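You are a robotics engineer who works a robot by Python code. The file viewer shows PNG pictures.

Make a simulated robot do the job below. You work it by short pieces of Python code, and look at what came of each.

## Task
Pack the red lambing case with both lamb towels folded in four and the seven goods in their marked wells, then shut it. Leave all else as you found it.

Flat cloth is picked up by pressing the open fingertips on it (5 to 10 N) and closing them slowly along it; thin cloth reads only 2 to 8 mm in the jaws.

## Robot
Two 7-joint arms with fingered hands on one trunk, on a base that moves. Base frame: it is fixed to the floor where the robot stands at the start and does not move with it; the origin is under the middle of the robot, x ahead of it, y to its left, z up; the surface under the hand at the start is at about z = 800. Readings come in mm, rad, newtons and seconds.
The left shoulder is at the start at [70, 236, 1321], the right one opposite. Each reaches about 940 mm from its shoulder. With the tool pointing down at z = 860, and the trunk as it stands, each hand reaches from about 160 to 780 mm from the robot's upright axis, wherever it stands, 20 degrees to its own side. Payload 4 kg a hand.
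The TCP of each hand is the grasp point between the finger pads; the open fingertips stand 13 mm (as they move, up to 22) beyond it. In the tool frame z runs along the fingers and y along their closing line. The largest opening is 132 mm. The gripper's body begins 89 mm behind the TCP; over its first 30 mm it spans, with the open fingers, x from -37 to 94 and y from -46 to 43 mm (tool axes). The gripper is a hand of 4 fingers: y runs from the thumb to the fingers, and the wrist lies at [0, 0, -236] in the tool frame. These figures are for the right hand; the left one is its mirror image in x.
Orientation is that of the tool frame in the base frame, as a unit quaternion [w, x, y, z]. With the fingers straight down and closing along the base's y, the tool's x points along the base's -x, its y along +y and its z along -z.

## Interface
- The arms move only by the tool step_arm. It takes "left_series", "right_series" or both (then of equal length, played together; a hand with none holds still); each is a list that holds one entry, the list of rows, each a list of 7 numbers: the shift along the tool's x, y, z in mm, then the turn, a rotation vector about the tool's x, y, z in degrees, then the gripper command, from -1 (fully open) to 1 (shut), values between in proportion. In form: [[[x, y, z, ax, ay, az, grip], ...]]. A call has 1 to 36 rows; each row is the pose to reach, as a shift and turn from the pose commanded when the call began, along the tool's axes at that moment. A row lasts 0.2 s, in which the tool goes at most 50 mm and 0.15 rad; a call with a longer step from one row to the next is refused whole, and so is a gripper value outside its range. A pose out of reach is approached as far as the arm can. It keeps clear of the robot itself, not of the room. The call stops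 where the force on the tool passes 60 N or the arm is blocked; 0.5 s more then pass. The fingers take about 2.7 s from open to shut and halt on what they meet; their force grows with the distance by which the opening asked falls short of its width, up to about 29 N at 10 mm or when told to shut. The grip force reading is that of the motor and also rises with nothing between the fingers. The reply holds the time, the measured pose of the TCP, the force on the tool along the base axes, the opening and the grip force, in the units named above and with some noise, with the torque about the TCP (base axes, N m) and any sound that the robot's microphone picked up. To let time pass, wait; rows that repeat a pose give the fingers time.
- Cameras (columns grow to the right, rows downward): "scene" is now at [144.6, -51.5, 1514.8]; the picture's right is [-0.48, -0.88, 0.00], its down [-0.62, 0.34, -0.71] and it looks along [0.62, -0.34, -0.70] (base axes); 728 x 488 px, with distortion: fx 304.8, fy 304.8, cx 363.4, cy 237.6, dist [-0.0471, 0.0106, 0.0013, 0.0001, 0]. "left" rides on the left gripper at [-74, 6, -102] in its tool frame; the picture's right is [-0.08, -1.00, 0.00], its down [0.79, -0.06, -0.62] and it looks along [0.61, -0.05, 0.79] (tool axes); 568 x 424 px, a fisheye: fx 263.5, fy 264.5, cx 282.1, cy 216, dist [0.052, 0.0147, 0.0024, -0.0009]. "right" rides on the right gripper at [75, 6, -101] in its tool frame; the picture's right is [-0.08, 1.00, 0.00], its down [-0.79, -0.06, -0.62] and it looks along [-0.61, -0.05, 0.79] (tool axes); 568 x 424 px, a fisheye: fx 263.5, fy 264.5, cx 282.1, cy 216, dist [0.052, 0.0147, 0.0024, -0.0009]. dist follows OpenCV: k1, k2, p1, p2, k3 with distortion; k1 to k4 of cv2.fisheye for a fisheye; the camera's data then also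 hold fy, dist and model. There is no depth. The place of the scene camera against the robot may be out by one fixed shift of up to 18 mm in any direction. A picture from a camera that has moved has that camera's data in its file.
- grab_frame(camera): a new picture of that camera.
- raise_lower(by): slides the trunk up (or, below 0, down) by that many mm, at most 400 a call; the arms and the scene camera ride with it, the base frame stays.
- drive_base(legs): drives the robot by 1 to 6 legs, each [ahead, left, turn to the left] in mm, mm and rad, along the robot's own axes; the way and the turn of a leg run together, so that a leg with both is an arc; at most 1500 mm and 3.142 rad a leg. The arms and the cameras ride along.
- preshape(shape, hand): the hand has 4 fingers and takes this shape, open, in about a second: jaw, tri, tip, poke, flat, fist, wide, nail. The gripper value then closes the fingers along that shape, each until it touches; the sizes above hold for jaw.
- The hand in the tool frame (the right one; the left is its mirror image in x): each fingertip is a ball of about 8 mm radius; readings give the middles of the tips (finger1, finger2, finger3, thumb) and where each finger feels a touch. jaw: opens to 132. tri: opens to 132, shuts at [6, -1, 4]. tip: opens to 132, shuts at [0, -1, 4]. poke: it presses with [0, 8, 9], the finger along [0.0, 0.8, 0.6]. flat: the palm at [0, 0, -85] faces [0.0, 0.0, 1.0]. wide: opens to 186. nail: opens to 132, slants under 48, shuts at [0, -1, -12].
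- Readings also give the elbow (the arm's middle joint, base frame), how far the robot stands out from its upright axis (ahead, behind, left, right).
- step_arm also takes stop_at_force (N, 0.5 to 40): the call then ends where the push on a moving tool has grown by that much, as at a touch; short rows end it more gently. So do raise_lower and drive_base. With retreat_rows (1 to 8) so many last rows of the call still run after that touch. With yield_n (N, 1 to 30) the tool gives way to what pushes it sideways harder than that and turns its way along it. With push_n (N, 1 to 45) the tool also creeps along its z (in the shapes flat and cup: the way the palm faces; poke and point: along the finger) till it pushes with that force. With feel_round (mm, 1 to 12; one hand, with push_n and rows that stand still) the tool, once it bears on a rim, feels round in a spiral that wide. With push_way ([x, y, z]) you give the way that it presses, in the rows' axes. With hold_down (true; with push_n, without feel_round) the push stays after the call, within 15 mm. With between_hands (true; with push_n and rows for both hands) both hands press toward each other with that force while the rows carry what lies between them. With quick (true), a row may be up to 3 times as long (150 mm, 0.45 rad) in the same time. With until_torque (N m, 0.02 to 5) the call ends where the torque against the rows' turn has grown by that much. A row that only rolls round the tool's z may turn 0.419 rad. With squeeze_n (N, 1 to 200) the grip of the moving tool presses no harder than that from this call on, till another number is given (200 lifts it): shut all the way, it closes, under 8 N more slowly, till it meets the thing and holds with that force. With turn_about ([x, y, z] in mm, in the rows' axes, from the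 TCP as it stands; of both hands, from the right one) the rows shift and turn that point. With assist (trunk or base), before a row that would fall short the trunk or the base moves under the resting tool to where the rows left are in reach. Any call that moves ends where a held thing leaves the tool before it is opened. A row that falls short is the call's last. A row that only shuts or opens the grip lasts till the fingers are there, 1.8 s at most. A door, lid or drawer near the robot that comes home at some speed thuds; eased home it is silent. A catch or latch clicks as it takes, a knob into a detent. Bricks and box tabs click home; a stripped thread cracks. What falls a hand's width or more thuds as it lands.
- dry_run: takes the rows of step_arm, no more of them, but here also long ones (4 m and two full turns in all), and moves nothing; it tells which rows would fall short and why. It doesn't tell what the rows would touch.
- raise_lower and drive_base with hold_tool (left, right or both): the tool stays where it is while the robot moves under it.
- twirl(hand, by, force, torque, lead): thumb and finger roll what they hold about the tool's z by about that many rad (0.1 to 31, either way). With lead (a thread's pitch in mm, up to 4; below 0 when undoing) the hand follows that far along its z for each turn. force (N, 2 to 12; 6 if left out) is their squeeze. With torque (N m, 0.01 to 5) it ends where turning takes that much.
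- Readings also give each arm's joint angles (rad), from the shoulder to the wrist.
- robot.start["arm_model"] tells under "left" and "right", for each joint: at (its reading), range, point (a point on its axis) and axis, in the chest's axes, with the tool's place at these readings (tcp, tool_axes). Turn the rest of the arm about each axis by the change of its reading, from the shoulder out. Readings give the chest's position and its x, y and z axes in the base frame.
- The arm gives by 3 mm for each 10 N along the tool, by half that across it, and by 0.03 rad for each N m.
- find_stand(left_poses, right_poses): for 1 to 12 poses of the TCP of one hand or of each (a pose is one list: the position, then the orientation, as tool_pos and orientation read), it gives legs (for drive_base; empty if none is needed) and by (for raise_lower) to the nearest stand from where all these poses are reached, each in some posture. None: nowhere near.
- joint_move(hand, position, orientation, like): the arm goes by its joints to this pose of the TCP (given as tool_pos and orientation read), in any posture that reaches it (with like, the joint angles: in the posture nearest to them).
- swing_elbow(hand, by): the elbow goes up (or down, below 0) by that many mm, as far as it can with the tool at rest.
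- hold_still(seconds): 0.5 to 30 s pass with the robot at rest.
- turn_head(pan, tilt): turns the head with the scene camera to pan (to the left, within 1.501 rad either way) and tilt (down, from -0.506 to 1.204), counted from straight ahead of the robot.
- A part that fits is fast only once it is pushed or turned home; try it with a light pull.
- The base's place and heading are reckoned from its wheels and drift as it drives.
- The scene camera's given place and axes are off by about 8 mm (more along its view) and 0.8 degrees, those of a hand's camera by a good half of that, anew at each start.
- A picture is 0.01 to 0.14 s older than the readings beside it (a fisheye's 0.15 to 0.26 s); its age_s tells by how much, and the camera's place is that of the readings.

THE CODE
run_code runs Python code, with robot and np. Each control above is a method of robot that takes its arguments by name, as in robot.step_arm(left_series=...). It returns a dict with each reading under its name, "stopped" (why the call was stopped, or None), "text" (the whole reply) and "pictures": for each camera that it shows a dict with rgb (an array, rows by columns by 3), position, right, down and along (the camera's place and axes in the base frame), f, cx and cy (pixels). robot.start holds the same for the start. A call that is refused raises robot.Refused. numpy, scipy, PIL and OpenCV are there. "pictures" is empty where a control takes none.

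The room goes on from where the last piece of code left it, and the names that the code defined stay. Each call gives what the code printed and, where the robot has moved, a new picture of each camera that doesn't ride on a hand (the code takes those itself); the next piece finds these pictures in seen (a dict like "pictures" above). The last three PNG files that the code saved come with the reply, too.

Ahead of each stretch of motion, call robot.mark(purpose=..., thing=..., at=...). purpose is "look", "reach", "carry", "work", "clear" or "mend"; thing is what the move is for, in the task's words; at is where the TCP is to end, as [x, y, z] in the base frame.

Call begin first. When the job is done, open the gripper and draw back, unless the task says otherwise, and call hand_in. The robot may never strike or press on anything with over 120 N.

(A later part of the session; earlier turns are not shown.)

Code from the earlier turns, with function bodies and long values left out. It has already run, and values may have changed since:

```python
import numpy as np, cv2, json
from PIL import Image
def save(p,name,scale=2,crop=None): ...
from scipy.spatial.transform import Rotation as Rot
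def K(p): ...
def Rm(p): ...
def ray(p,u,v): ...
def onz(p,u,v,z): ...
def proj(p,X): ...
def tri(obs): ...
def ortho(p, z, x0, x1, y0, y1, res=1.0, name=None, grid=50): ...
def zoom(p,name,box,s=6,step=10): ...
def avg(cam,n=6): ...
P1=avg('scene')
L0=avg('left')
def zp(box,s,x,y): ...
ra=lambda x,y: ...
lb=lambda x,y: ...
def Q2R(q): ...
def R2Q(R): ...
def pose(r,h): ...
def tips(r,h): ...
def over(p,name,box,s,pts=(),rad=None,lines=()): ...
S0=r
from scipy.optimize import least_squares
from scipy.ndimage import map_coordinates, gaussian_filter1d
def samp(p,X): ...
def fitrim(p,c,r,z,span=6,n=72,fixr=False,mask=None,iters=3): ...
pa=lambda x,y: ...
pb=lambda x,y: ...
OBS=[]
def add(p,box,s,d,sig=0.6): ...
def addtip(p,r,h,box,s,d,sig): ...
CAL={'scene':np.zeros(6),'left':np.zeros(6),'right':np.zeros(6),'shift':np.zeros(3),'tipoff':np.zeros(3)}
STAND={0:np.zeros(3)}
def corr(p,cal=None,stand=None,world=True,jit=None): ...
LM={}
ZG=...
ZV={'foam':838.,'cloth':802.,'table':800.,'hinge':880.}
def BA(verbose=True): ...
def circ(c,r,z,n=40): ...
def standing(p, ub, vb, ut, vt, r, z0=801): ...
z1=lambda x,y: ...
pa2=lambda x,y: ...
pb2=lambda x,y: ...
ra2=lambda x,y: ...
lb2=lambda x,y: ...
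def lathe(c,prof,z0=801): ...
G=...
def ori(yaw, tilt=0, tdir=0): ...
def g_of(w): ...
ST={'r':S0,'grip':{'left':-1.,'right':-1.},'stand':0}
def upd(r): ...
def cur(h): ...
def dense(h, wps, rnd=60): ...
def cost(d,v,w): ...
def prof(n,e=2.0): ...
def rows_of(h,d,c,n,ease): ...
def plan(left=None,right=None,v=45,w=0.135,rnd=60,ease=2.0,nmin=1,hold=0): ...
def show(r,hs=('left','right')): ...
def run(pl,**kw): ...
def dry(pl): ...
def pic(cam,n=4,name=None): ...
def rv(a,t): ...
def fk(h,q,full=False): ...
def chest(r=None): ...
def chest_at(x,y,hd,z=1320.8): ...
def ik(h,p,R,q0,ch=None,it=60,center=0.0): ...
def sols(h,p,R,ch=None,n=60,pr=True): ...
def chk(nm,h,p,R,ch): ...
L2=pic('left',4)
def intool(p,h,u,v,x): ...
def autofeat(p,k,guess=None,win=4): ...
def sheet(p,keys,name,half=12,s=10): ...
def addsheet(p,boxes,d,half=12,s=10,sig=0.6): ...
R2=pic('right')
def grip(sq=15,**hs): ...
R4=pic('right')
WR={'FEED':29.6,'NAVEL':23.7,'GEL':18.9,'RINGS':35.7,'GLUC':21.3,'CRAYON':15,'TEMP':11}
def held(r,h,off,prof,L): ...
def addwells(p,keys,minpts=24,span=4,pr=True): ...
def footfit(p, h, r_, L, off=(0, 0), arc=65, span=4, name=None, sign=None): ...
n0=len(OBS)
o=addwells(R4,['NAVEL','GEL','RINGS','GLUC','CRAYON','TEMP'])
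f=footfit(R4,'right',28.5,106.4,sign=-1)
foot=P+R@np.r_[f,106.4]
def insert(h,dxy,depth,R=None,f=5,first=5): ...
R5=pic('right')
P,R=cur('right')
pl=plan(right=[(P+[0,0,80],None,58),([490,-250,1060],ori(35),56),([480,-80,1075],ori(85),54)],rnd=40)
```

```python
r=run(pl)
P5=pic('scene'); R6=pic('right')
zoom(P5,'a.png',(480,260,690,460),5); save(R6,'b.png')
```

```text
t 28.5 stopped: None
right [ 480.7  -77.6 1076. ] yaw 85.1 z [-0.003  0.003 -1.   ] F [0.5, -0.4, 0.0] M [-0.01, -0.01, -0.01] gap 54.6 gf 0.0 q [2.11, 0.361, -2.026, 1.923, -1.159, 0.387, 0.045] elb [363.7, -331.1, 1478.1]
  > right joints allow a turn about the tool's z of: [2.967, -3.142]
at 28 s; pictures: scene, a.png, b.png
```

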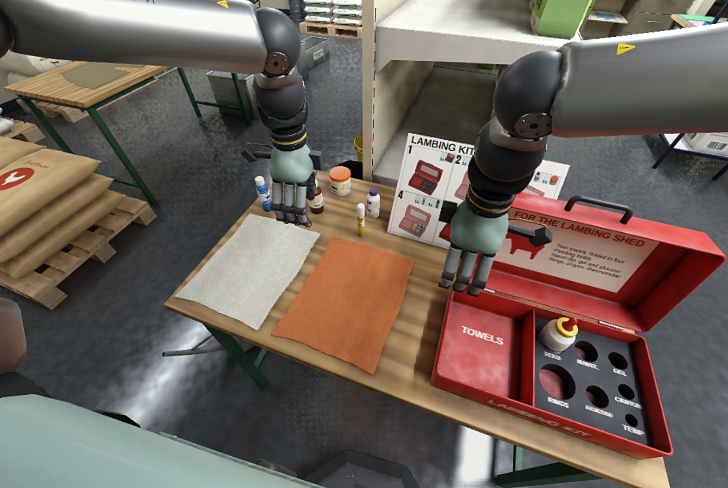

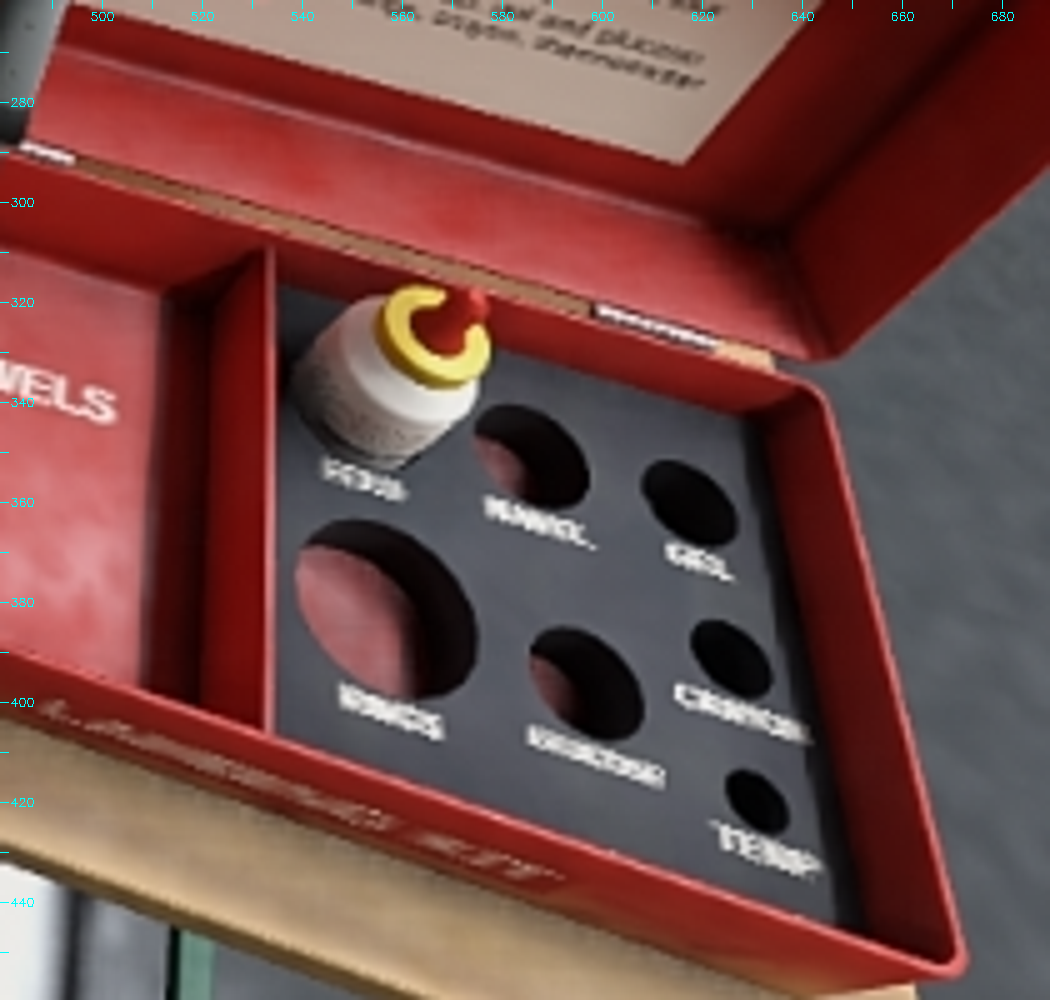

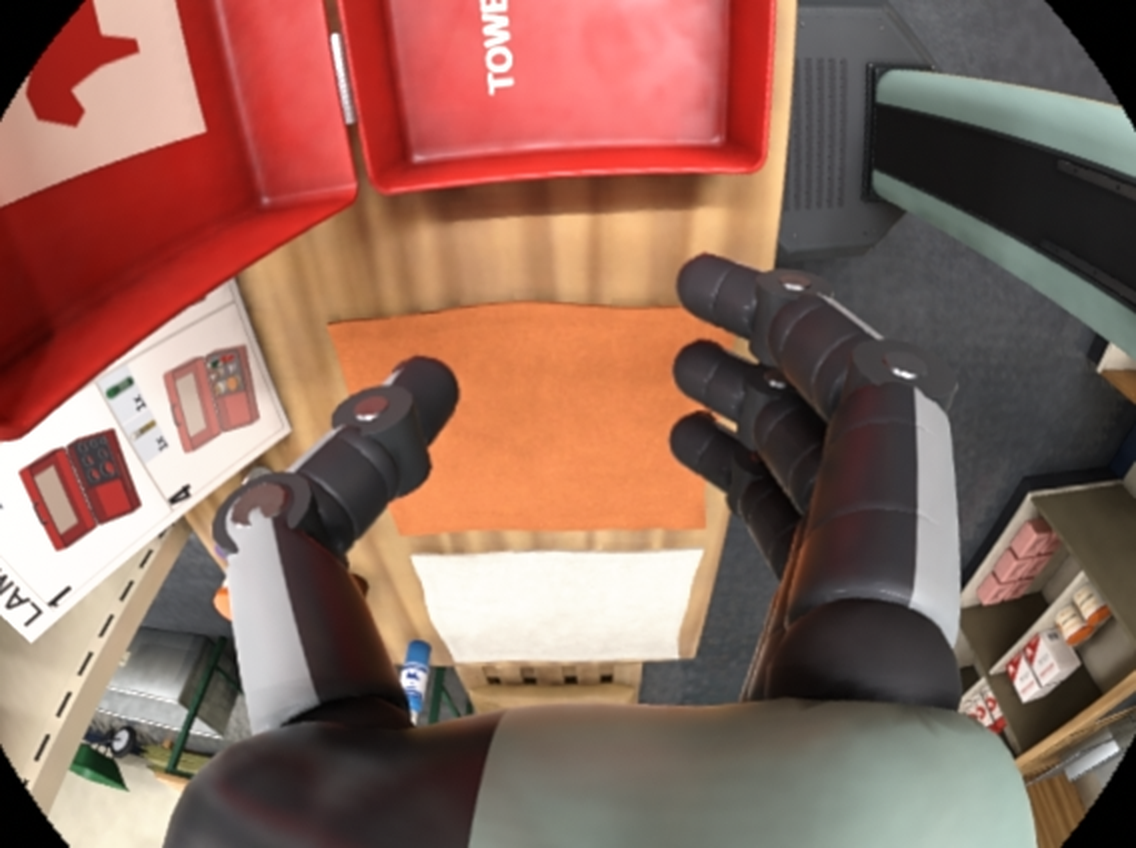

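```python
def toW(X,stand=None):
    s=STAND[ST['stand'] if stand is None else stand]; b=np.r_[BASE[ST['stand'] if stand is None else stand][:2],0]
    return Rot.from_euler('z',s[2],degrees=True).apply(np.array(X,float)-b)+b+np.r_[s[:2],0]
def toB(X):
    s=STAND[ST['stand']]; b=np.r_[BASE[ST['stand']][:2],0]
    return Rot.from_euler('z',-s[2],degrees=True).apply(np.array(X,float)-b-np.r_[s[:2],0])+b
BASE={0:np.array(S0['robot x, y, heading'])}
def leg(p0,p1):
    th=np.radians(p1[2]-p0[2]); d=Rot.from_euler('z',-p0[2],degrees=True).apply([p1[0]-p0[0],p1[1]-p0[1],0])[:2]
    if abs(th)>1e-4: V=np.array([[np.sin(th),-(1-np.cos(th))],[1-np.cos(th),np.sin(th)]])/th; d=np.linalg.solve(V,d)
    return [float(d[0]),float(d[1]),float(th)]
def here():
    b=ST['r']['robot x, y, heading']; w=toW([b[0],b[1],0]); return np.array([w[0],w[1],np.degrees(b[2])+STAND[ST['stand']][2]])
def drive(*tg,**kw):
    p=here(); legs=[]
    for t in tg: legs.append(leg(p,t)); p=np.array(t,float)
    r=upd(robot.drive_base(legs=legs,**kw)); b=np.array(r['robot x, y, heading']); w=toW([b[0],b[1],0]); old=STAND[ST['stand']]
    n=max(STAND)+1; STAND[n]=np.array([w[0]-b[0],w[1]-b[1],old[2]]); BASE[n]=b; ST['stand']=n
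    print('legs',np.round(legs,3).tolist(),'now',here().round(1)); show(r); return r
robot.mark(purpose='reach',thing='gel bottle and navel dip',at=[735,560,1080])
r=drive([225,225,10])
P6=pic('scene'); L3=pic('left'); R7=pic('right')
save(L3,'a.png'); save(R7,'b.png'); save(P6,'c.png')
```

```text
legs [[241.193, 206.452, 0.175]] now [219.6 223.6   9.6]
t 31.2 stopped: None
left [ 729.7  554.5 1079.9] yaw 99.2 z [ 0.005 -0.004 -1.   ] F [-0.1, -1.3, 1.1] M [-0.01, 0.01, 0.01] gap 59.6 gf 0.2 q [2.159, 0.611, -2.229, 1.716, -1.204, 0.422, -0.546] elb [473.4, 684.4, 1467.3]
right [ 704.2  227.8 1076.3] yaw 94.3 z [-0.003 -0.    -1.   ] F [-1.0, 0.0, -0.3] M [-0.04, 0.01, 0.04] gap 54.6 gf 0.1 q [2.112, 0.358, -2.026, 1.925, -1.161, 0.387, 0.047] elb [633.2, -43.7, 1477.8]
at 31 s; pictures: scene, a.png, b.png, c.png
```

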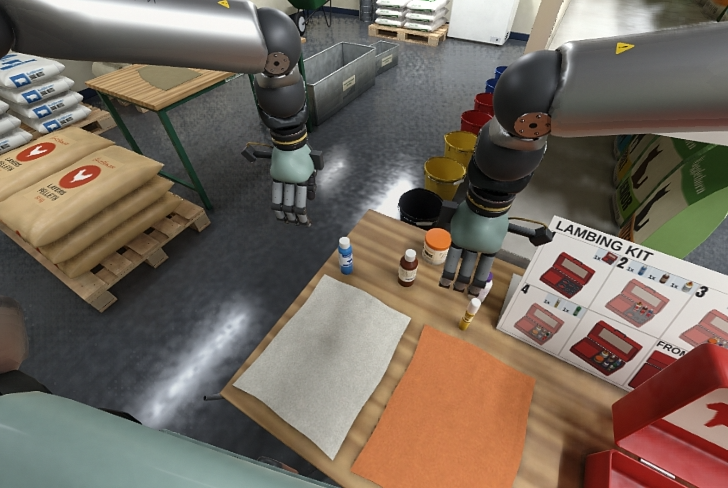

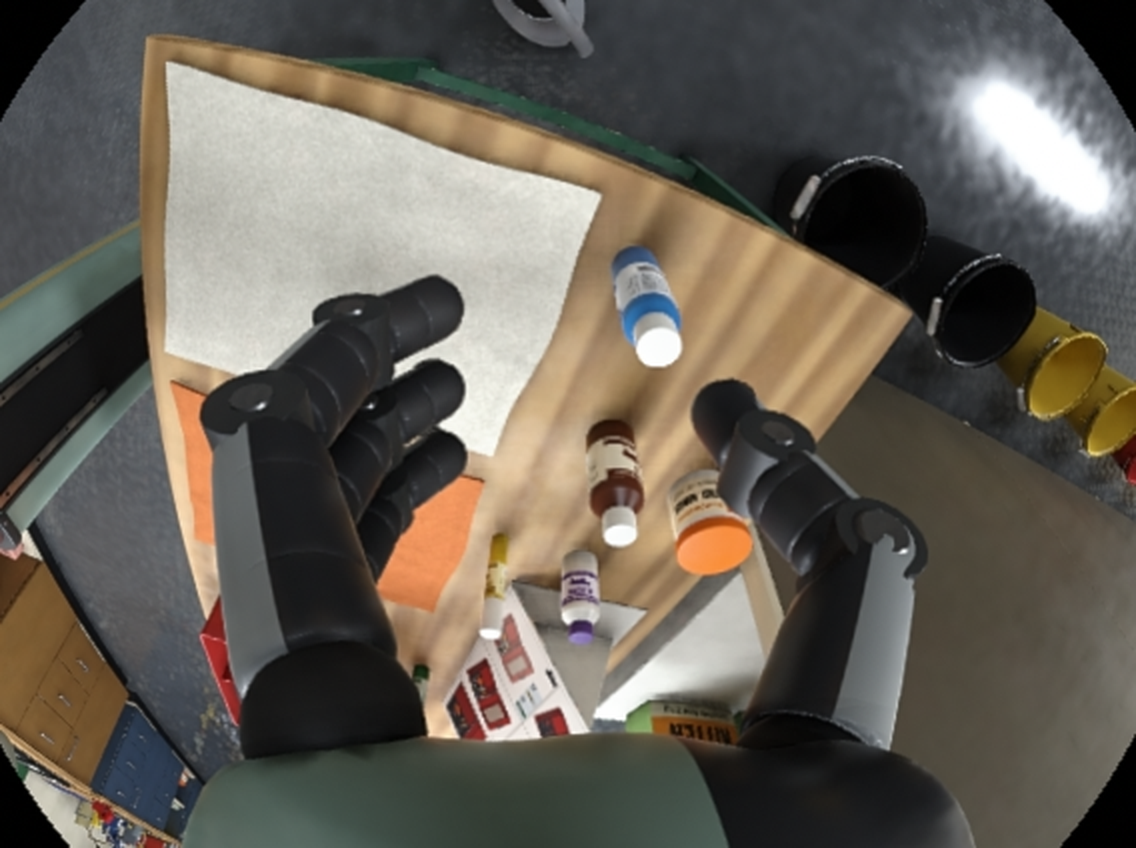

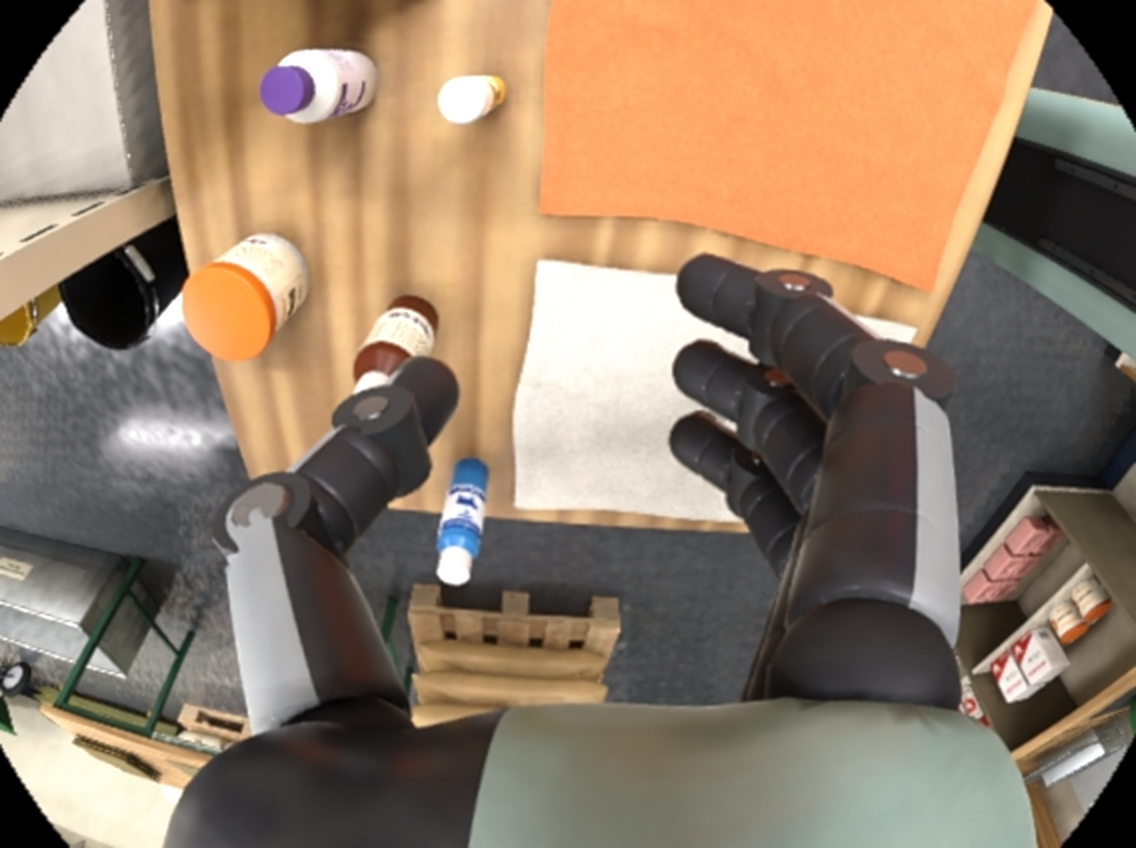

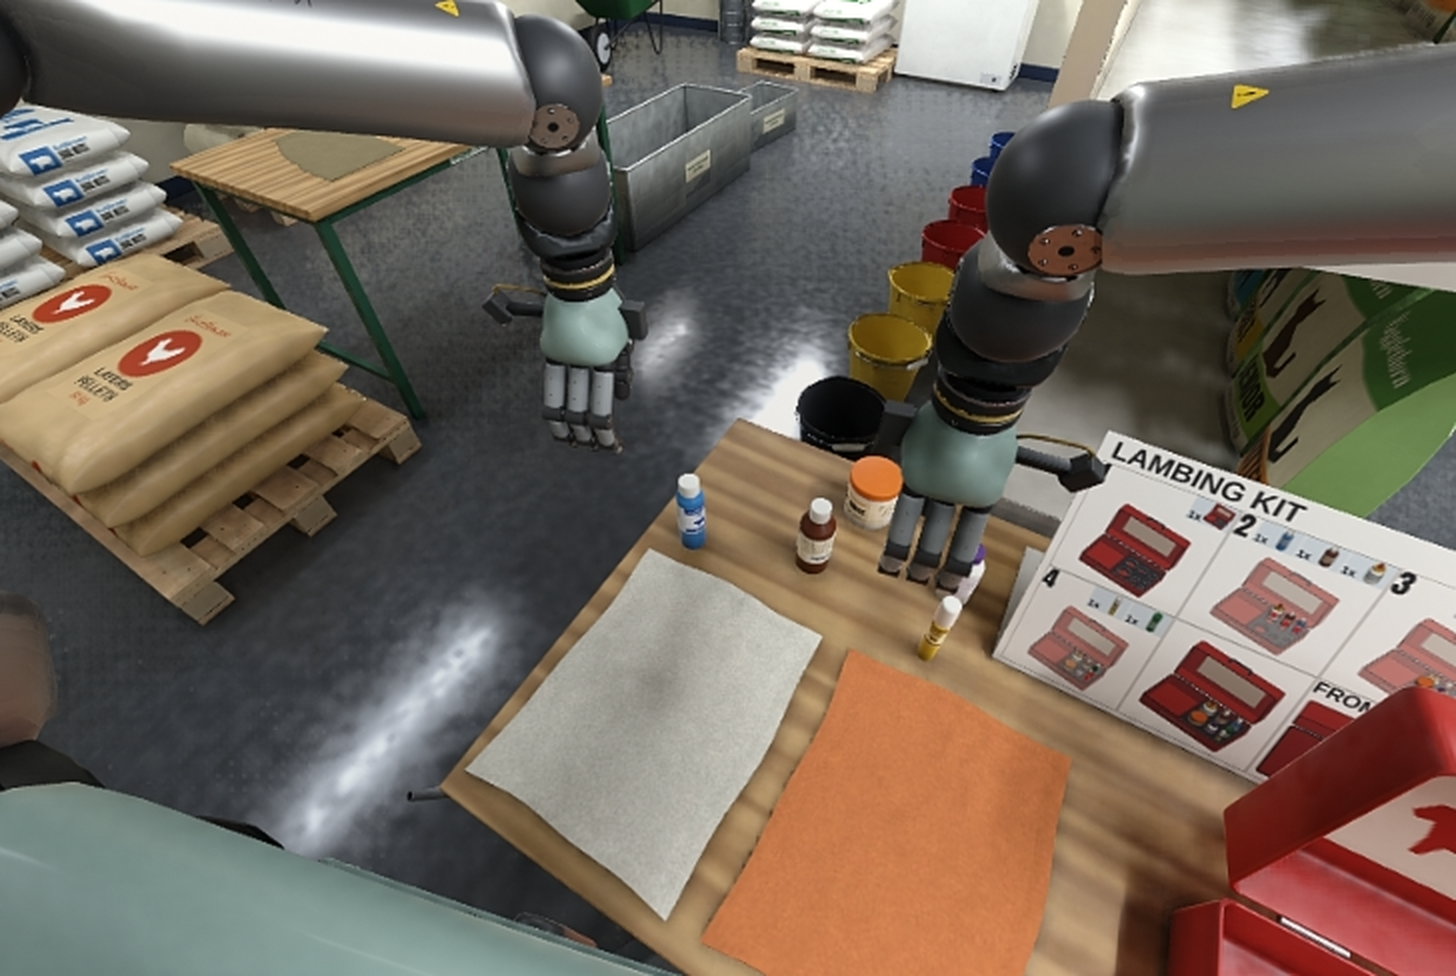

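```python
LM['capB']=np.array([796,509,926.]); LM['tFL']=np.array([1055,545,801.]); ZG['table'].append('tFL')
b6=sheet(P6,['wNL','wNR','wFR','wFL','oNL','oFL','oFR','tNL','tFL','capB','capN','capJ','capT','cardL','cardTL','hL1','hL0'],'a.png')
b3=sheet(L3,['wNL','wNR','wFR','wFL','oNL','oFL','oFR','tNL','tFL','capB','capN','capJ','capT','capG','cardL'],'b.png',half=20,s=6)
b7=sheet(R7,['wNR','wFR','wFL','oNL','oFL','capB','capT','capG','capJ'],'c.png',half=24,s=5)
```

```text
at 31 s; pictures: a.png, b.png, c.png
```

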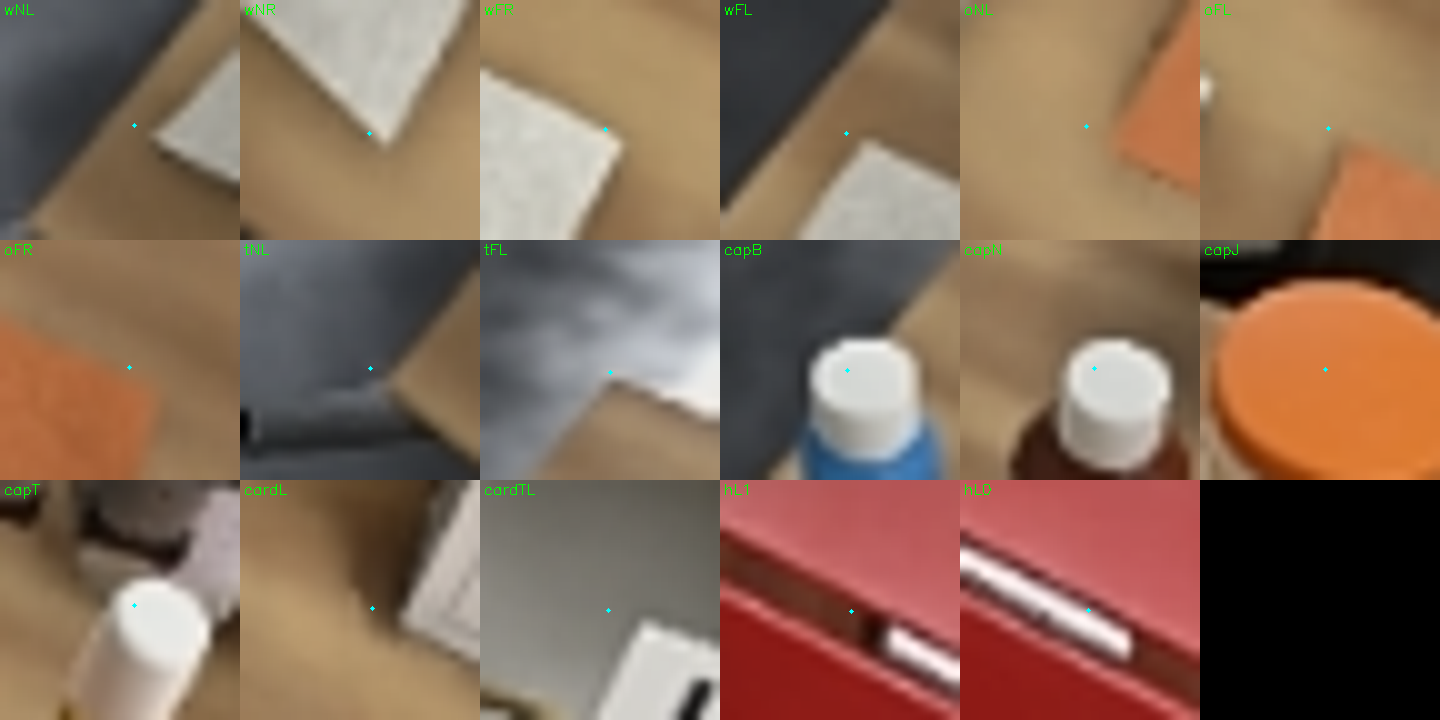

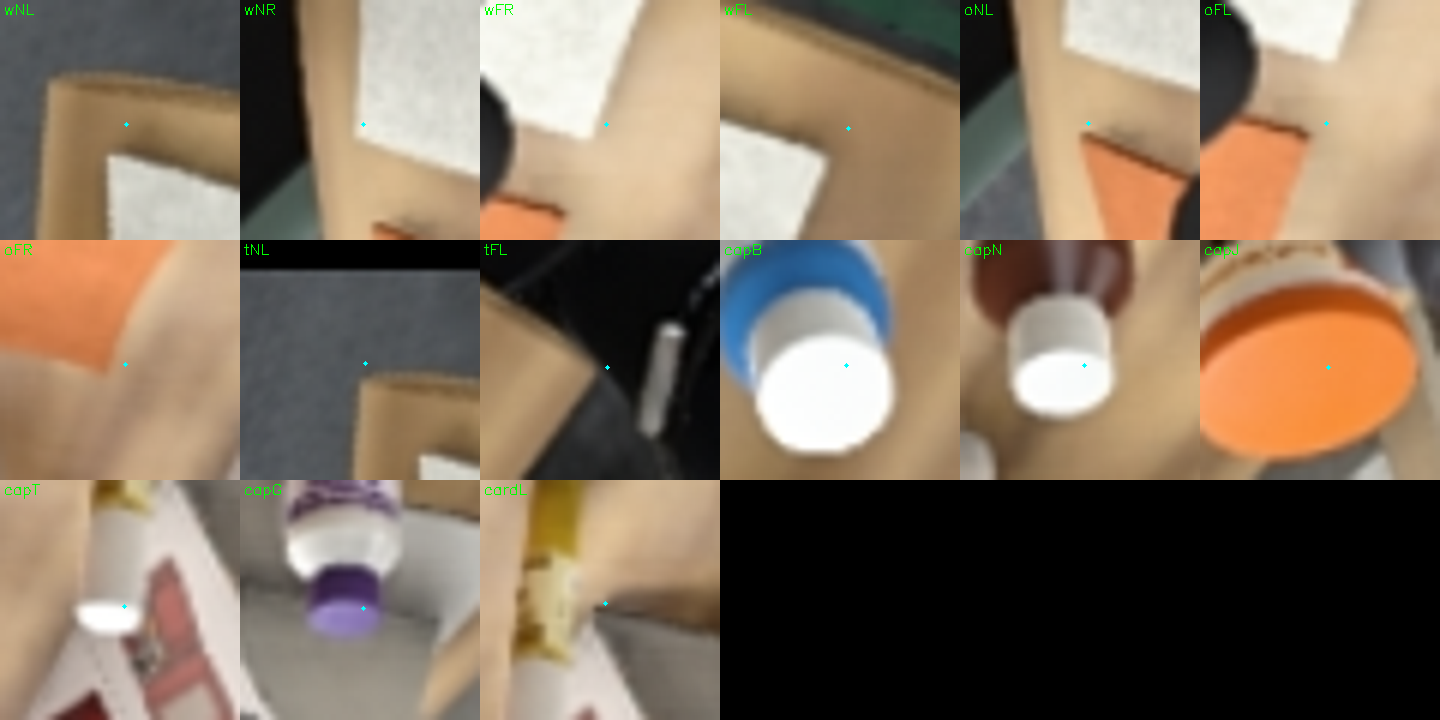

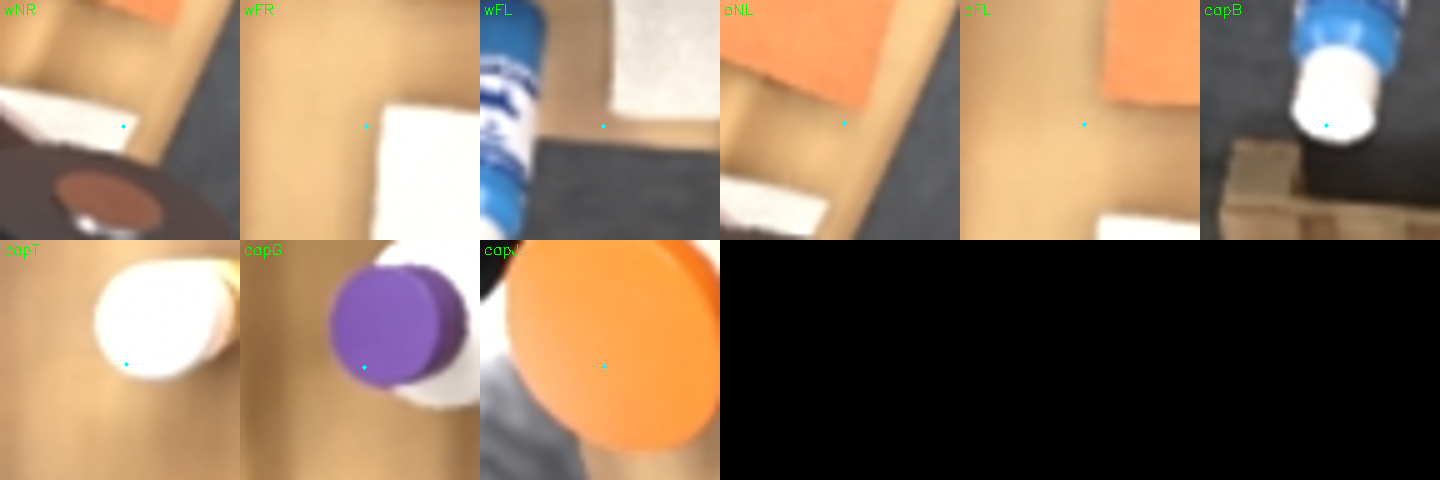

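```python
import time
addsheet(P6,b6,dict(wNL=(151,139),wNR=(387,149),wFR=(624,143),wFL=(867,140),oNL=(1109,151),oFL=(1347,141),oFR=(160,397),tNL=(390,384),tFL=(612,378),capB=(864,378),capN=(1119,381),capJ=(1345,380),capT=(162,625),cardL=(401,622),cardTL=(644,622),hL1=(886,637),hL0=(1131,648)))
addsheet(L3,b3,dict(wNL=(107,154),wNR=(355,137),wFR=(591,140),wFL=(829,158),oNL=(1080,138),oFL=(1308,139),oFR=(108,374),tNL=(362,382),tFL=(594,371),capB=(825,395),capN=(1062,383),capJ=(1304,384),capT=(110,617),capG=(343,618)),half=20,s=6)
addsheet(R7,b7,dict(wNR=(138,116),wFR=(386,104),wFL=(611,114),oNL=(866,110),oFL=(1104,99),capB=(1334,116),capT=(151,322),capG=(384,326),capJ=(615,338)),half=24,s=5)
add(P1,(245,160),10,dict(capB=(136,197)))
t=time.time(); BA(); print(time.time()-t)
```

```text
L0 rms 0.2 {}
L0 tips [[0.6, -1.3], [-1.2, -2.0], [-0.2, -4.2], [-0.7, -0.8]]
L15 rms 0.26 {}
L3 rms 0.42 {'oNL': [-1.4, 0.5]}
L3 tips [[-0.7, 2.4], [1.7, 0.6], [-0.8, 0.6], [2.2, 4.6]]
P0 rms 0.32 {}
P0 tips [[0.6, 0.2], [-1.4, -0.0], [-0.4, 0.5], [-0.3, 1.0], [-0.2, 0.3], [0.3, 0.1]]
P1 rms 0.29 {}
P1 tips [[0.5, 0.2], [-0.9, -0.4], [0.3, 0.3], [0.6, 0.5], [0.9, -0.4]]
R0 rms 0.22 {}
R0 tips [[0.2, 2.2], [0.3, -1.2], [-0.5, -1.0], [-0.4, 2.5]]
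R16 rms 0.21 {}
R4 rms 0.32 {}
R9 rms 0.23 {}
S14 rms 0.24 {}
S2 rms 0.22 {}
{'scene': [3.32, 5.07, -8.63, 0.42, 0.06, 0.3], 'left': [-4.76, 0.26, -5.86, -0.09, 0.53, -0.59], 'right': [0.3, 7.63, -3.19, -0.11, 0.3, 0.06], 'shift': [-2.23, -9.87, -3.07], 'tipoff': [0.66, -0.53, 1.38]}
{'foam': 841.5, 'cloth': 804.1, 'table': 800.9, 'hinge': 882.5} {0: [0.0, 0.0, 0.0], 1: [3.6, 4.66, 0.24]}
{'CRAYON': [429.5, -471.7, 841.6], 'FEED': [509.5, -335.9, 841.5], 'GEL': [494.8, -472.9, 841.6], 'GLUC': [406.2, -409.8, 841.5], 'NAVEL': [501.9, -408.2, 841.5], 'RINGS': [419.4, -333.6, 841.4], 'TEMP': [374.6, -465.9, 841.5], 'capB': [796.1, 509.7, 927.2], 'capG': [851.3, 158.2, 905.3], 'capJ': [945.1, 297.2, 877.3], 'capN': [828.7, 345.3, 921.4], 'capT': [754.3, 173.3, 922.7], 'cardL': [781.6, 97.4, 803.5], 'cardTL': [929.3, 78.9, 1064.7], 'cardTR': [876.2, -337.2, 1065.3], 'divB': [563.6, -291.3, 869.9], 'hL0': [582.0, -198.3, 882.5], 'hL1': [586.8, -149.0, 882.5], 'hR0': [552.2, -475.5, 882.5], 'hR1': [557.3, -426.1, 882.5], 'oFL': [723.3, 260.4, 804.2], 'oFR': [693.8, -2.3, 804.2], 'oNL': [384.1, 304.4, 804.1], 'oNR': [353.3, 43.2, 804.2], 'tFL': [1053.0, 550.4, 800.9], 'tNL': [392.7, 619.5, 800.8], 'tNR': [269.1, -529.5, 800.9], 'teat': [395.7, -2.6, 937.8], 'wFL': [756.3, 558.4, 804.2], 'wFR': [725.4, 295.8, 804.1], 'wNL': [416.3, 603.2, 804.3], 'wNR': [385.1, 340.2, 804.1]}
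9.001377820968628
at 31 s; pictures: none, as the robot has not moved
```

```python
G['gel']=dict(c=LM['capB'][:2],prof=[(17.5,0),(17.5,95),(13,104),(13,LM['capB'][2]-801)])
G['navel']=dict(c=LM['capN'][:2],prof=[(22.3,0),(22.3,80),(13,99),(13,LM['capN'][2]-801)])
G['jar']=dict(c=LM['capJ'][:2],prof=[(34,0),(35.5,63),(35.5,LM['capJ'][2]-801)])
G['gluc']=dict(c=LM['capG'][:2],prof=[(20,0),(20,76),(12.5,89),(12.5,LM['capG'][2]-801)])
G['temp']=dict(c=LM['capT'][:2],prof=[(9.7,0),(10.5,85),(10.5,LM['capT'][2]-801)])
ls=sum([lathe(g['c'],g['prof']) for k,g in G.items() if k!='feed'],[])
over(corr(L3),'a.png',(225,110,395,330),5,lines=ls)
over(corr(R7),'b.png',(80,10,270,300),4,lines=ls)
over(corr(L2),'c.png',(380,20,568,230),5,lines=ls)
```

```text
at 31 s; pictures: a.png, b.png, c.png
```

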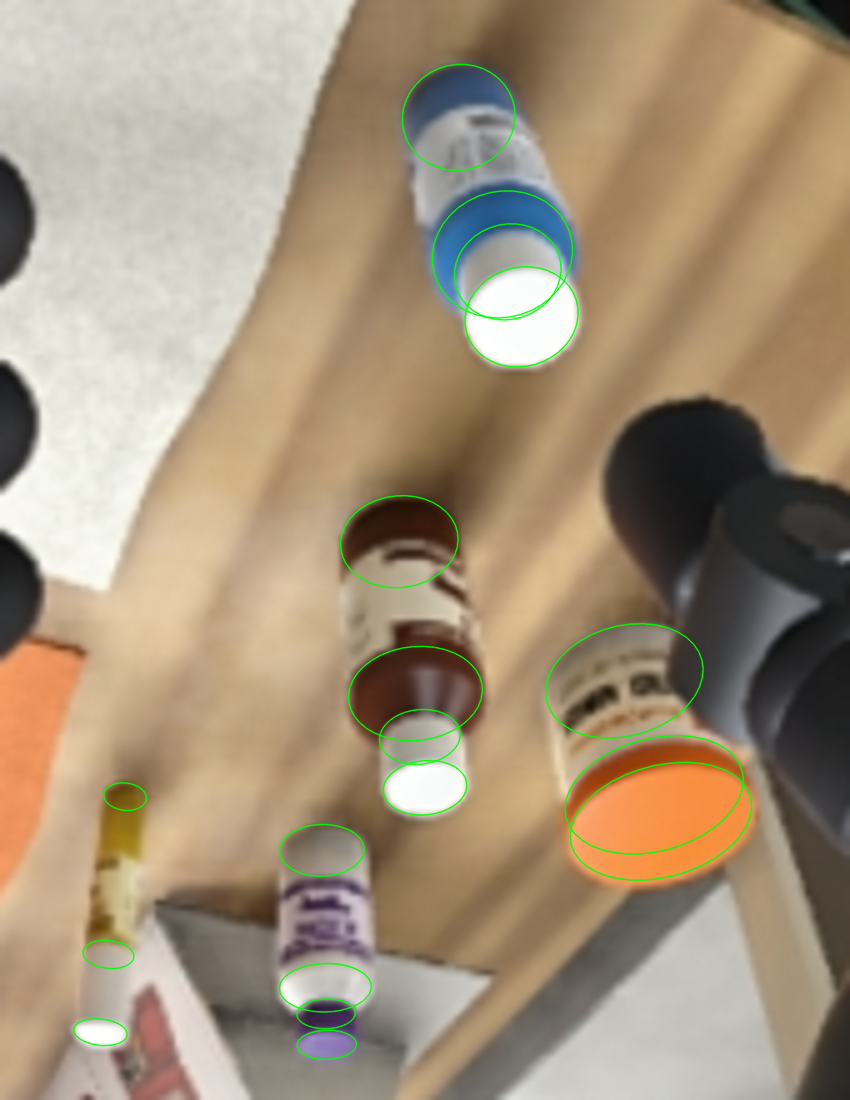

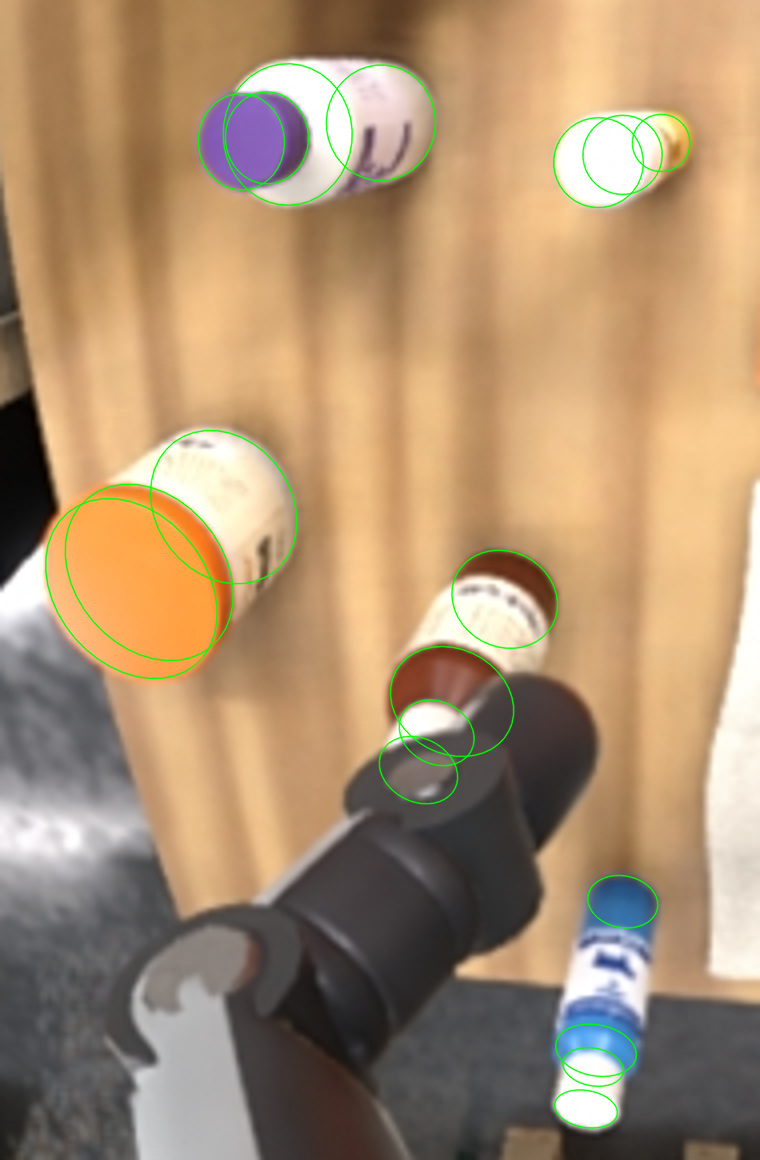

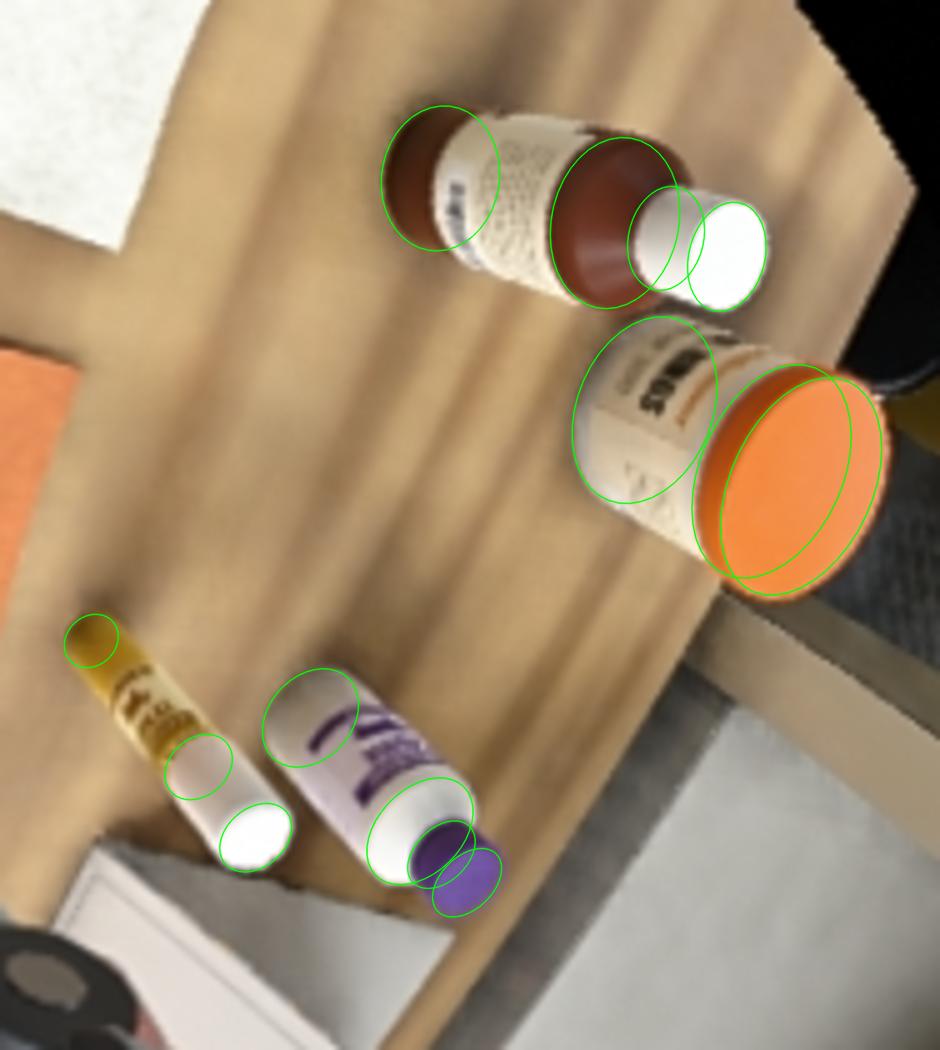

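```python
gb=toB([*LM['capB'][:2],893]); nb=toB([*LM['capN'][:2],879])
pl=plan(left=[(gb+[0,0,100],ori(100),56),(gb,None,54)],right=[(nb+[0,0,114],ori(100),62),(nb,None,62)],v=32,rnd=35,ease=3); d=dry(pl)
if 'every row' in d['text']:
    robot.mark(purpose='reach',thing='gel bottle and navel dip',at=list(gb))
    r=run(pl); print(gb,nb)
    L4=pic('left'); R8=pic('right')
    a=over(corr(L4),None,(160,60,410,290),3,lines=lathe(G['gel']['c'],G['gel']['prof']))
    b=over(corr(R8),None,(160,60,410,290),3,lines=lathe(G['navel']['c'],G['navel']['prof']))
    Image.fromarray(np.hstack([a,b])).save('a.png')
    print(footfit(L4,'left',17.5,cur('left')[0][2]-801),footfit(R8,'right',22.3,cur('right')[0][2]-801))
```

```text
13 rows; every row is in reach
left fingertips at the last pose, as now bent (base frame): [[752.0, 518.0, 888.0], [756.0, 495.0, 888.0], [760.0, 473.0, 888.0], [832.0, 509.0, 889.0]]
right fingertips at the last pose, as now bent (base frame): [[795.0, 307.0, 873.0], [791.0, 330.0, 873.0], [787.0, 352.0, 873.0], [862.0, 342.0, 875.0]]
t 34.9 stopped: None
left [792.7 501.3 894.2] yaw 99.8 z [ 0.002 -0.004 -1.   ] F [0.1, -0.3, 0.3] M [0.01, -0.02, 0.01] gap 54.8 gf 0.1 q [1.693, 0.363, -2.19, 1.316, -1.028, 0.246, -0.576] elb [559.0, 621.4, 1344.0]
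right [826.4 334.9 880.9] yaw 100.1 z [ 0.    -0.003 -1.   ] F [-0.2, -0.7, -0.9] M [-0.01, -0.01, 0.02] gap 61.6 gf 0.0 q [1.602, -0.127, -2.215, 0.929, -1.042, 0.393, -0.428] elb [651.7, 129.1, 1312.3]
  > left joints allow a turn about the tool's z of: [2.618, -3.84]
  > right joints allow a turn about the tool's z of: [3.84, -2.793]
[793.61796379 502.6776563  893.        ] [825.58966824 338.0955463  879.        ]
foot in tool [-1.16 -2.04] inliers 41 of 41
foot in tool [-3.42  0.1 ] inliers 40 of 41
[-1.15503845 -2.03745586] [-3.41779513  0.0963529 ]
at 35 s; pictures: scene, a.png
```

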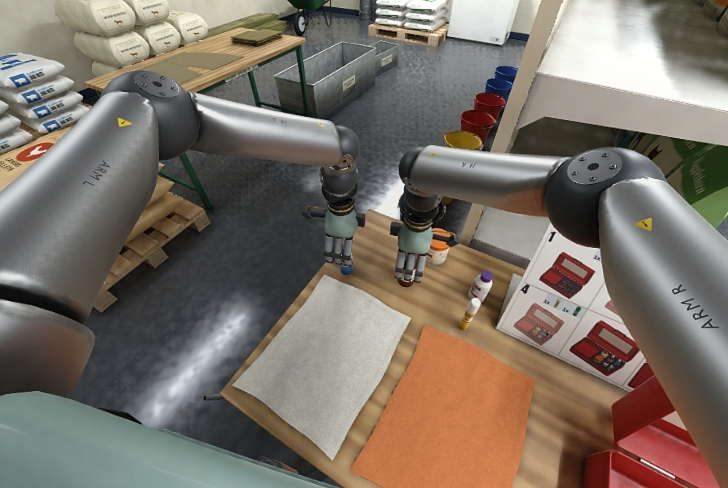

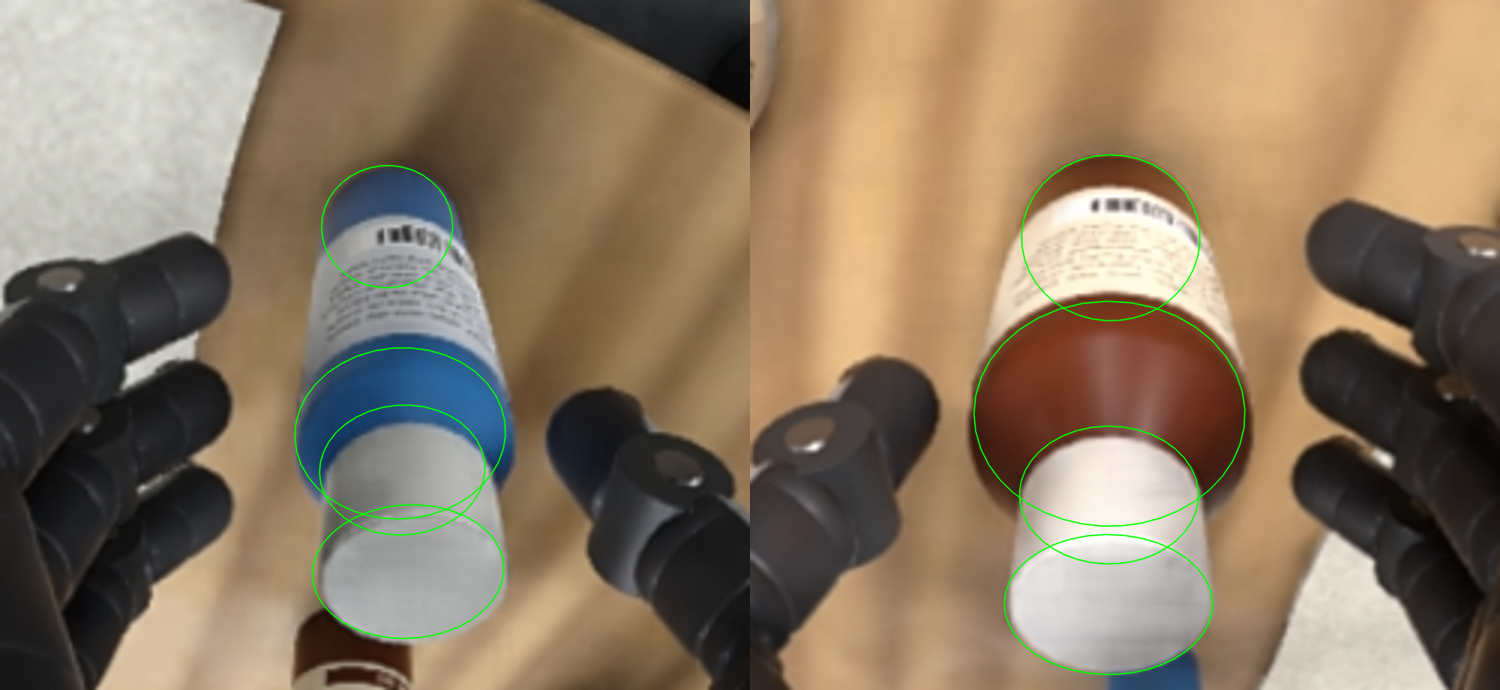

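```python
def close(sq=15,n=5,**hs):
    pl={}
    for h,d in hs.items():
        d=[float(x) for x in d]; pl[h+'_series']=[[d+[0,0,0,ST['grip'][h]]]+[d+[0,0,0,1.]]*n]
    r=run(pl,squeeze_n=sq)
    for h in hs: print(h,r[h+'_fingertips'])
    return r
robot.mark(purpose='work',thing='gel bottle and navel dip',at=list(cur('left')[0]))
r=close(15,5,left=(-1.2,-1.5,3),right=(-3.3,.6,3))
L5=pic('left'); R9=pic('right')
a=over(corr(L5),None,(160,60,410,290),3,lines=lathe(G['gel']['c'],G['gel']['prof']))
b=over(corr(R9),None,(160,60,410,290),3,lines=lathe(G['navel']['c'],G['navel']['prof']))
Image.fromarray(np.hstack([a,b])).save('a.png')
HL={'left':cur('left')[0][2]-801,'right':cur('right')[0][2]-801}
print(HL,footfit(L5,'left',17.5,HL['left']),footfit(R9,'right',22.3,HL['right']))
```

```text
t 37.4 stopped: None
left [795.1 502.4 891.5] yaw 99.8 z [ 0.    -0.006 -1.   ] F [0.6, -0.1, 0.2] M [0.0, 0.04, -0.03] gap 24.4 gf 11.9 q [1.686, 0.358, -2.192, 1.302, -1.025, 0.25, -0.583] elb [560.5, 621.6, 1338.3]
right [824.4 338.1 875.3] yaw 100.1 z [ 0.    -0.003 -1.   ] F [-0.3, 0.4, -0.8] M [-0.02, 0.03, 0.02] gap 34.3 gf 15.3 q [1.592, -0.14, -2.218, 0.915, -1.04, 0.393, -0.428] elb [653.5, 130.4, 1307.6]
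  > left_mean force: [-0.23, -0.11, 0.25]
  > left_touch: [[-15.9, 5.9, 5.7], -, [16.4, 5.0, 6.0], [-0.1, -20.7, 3.2]]
  > right_mean force: [-0.04, 0.08, 0.43]
  > right_touch: [[17.3, 11.0, 4.8], [-0.5, 20.4, 4.2], [-18.8, 12.5, 4.7], [0.6, -23.6, 3.1]]
  > left joints allow a turn about the tool's z of: [2.618, -3.84]
  > right joints allow a turn about the tool's z of: [3.84, -2.793]
left [[-23.0, 6.9, 5.9], [0.1, 25.9, 4.9], [23.3, 6.5, 6.6], [0.3, -27.9, 3.0]]
right [[22.3, 15.0, 5.1], [-0.2, 26.4, 5.4], [-23.4, 15.0, 5.3], [0.2, -31.0, 3.6]]
foot in tool [-1.07 -0.07] inliers 41 of 41
foot in tool [-0.85 -2.79] inliers 39 of 41
{'left': np.float64(90.5), 'right': np.float64(74.29999999999995)} [-1.07432112 -0.0704563 ] [-0.84836563 -2.78571063]
at 37 s; pictures: scene, a.png
```

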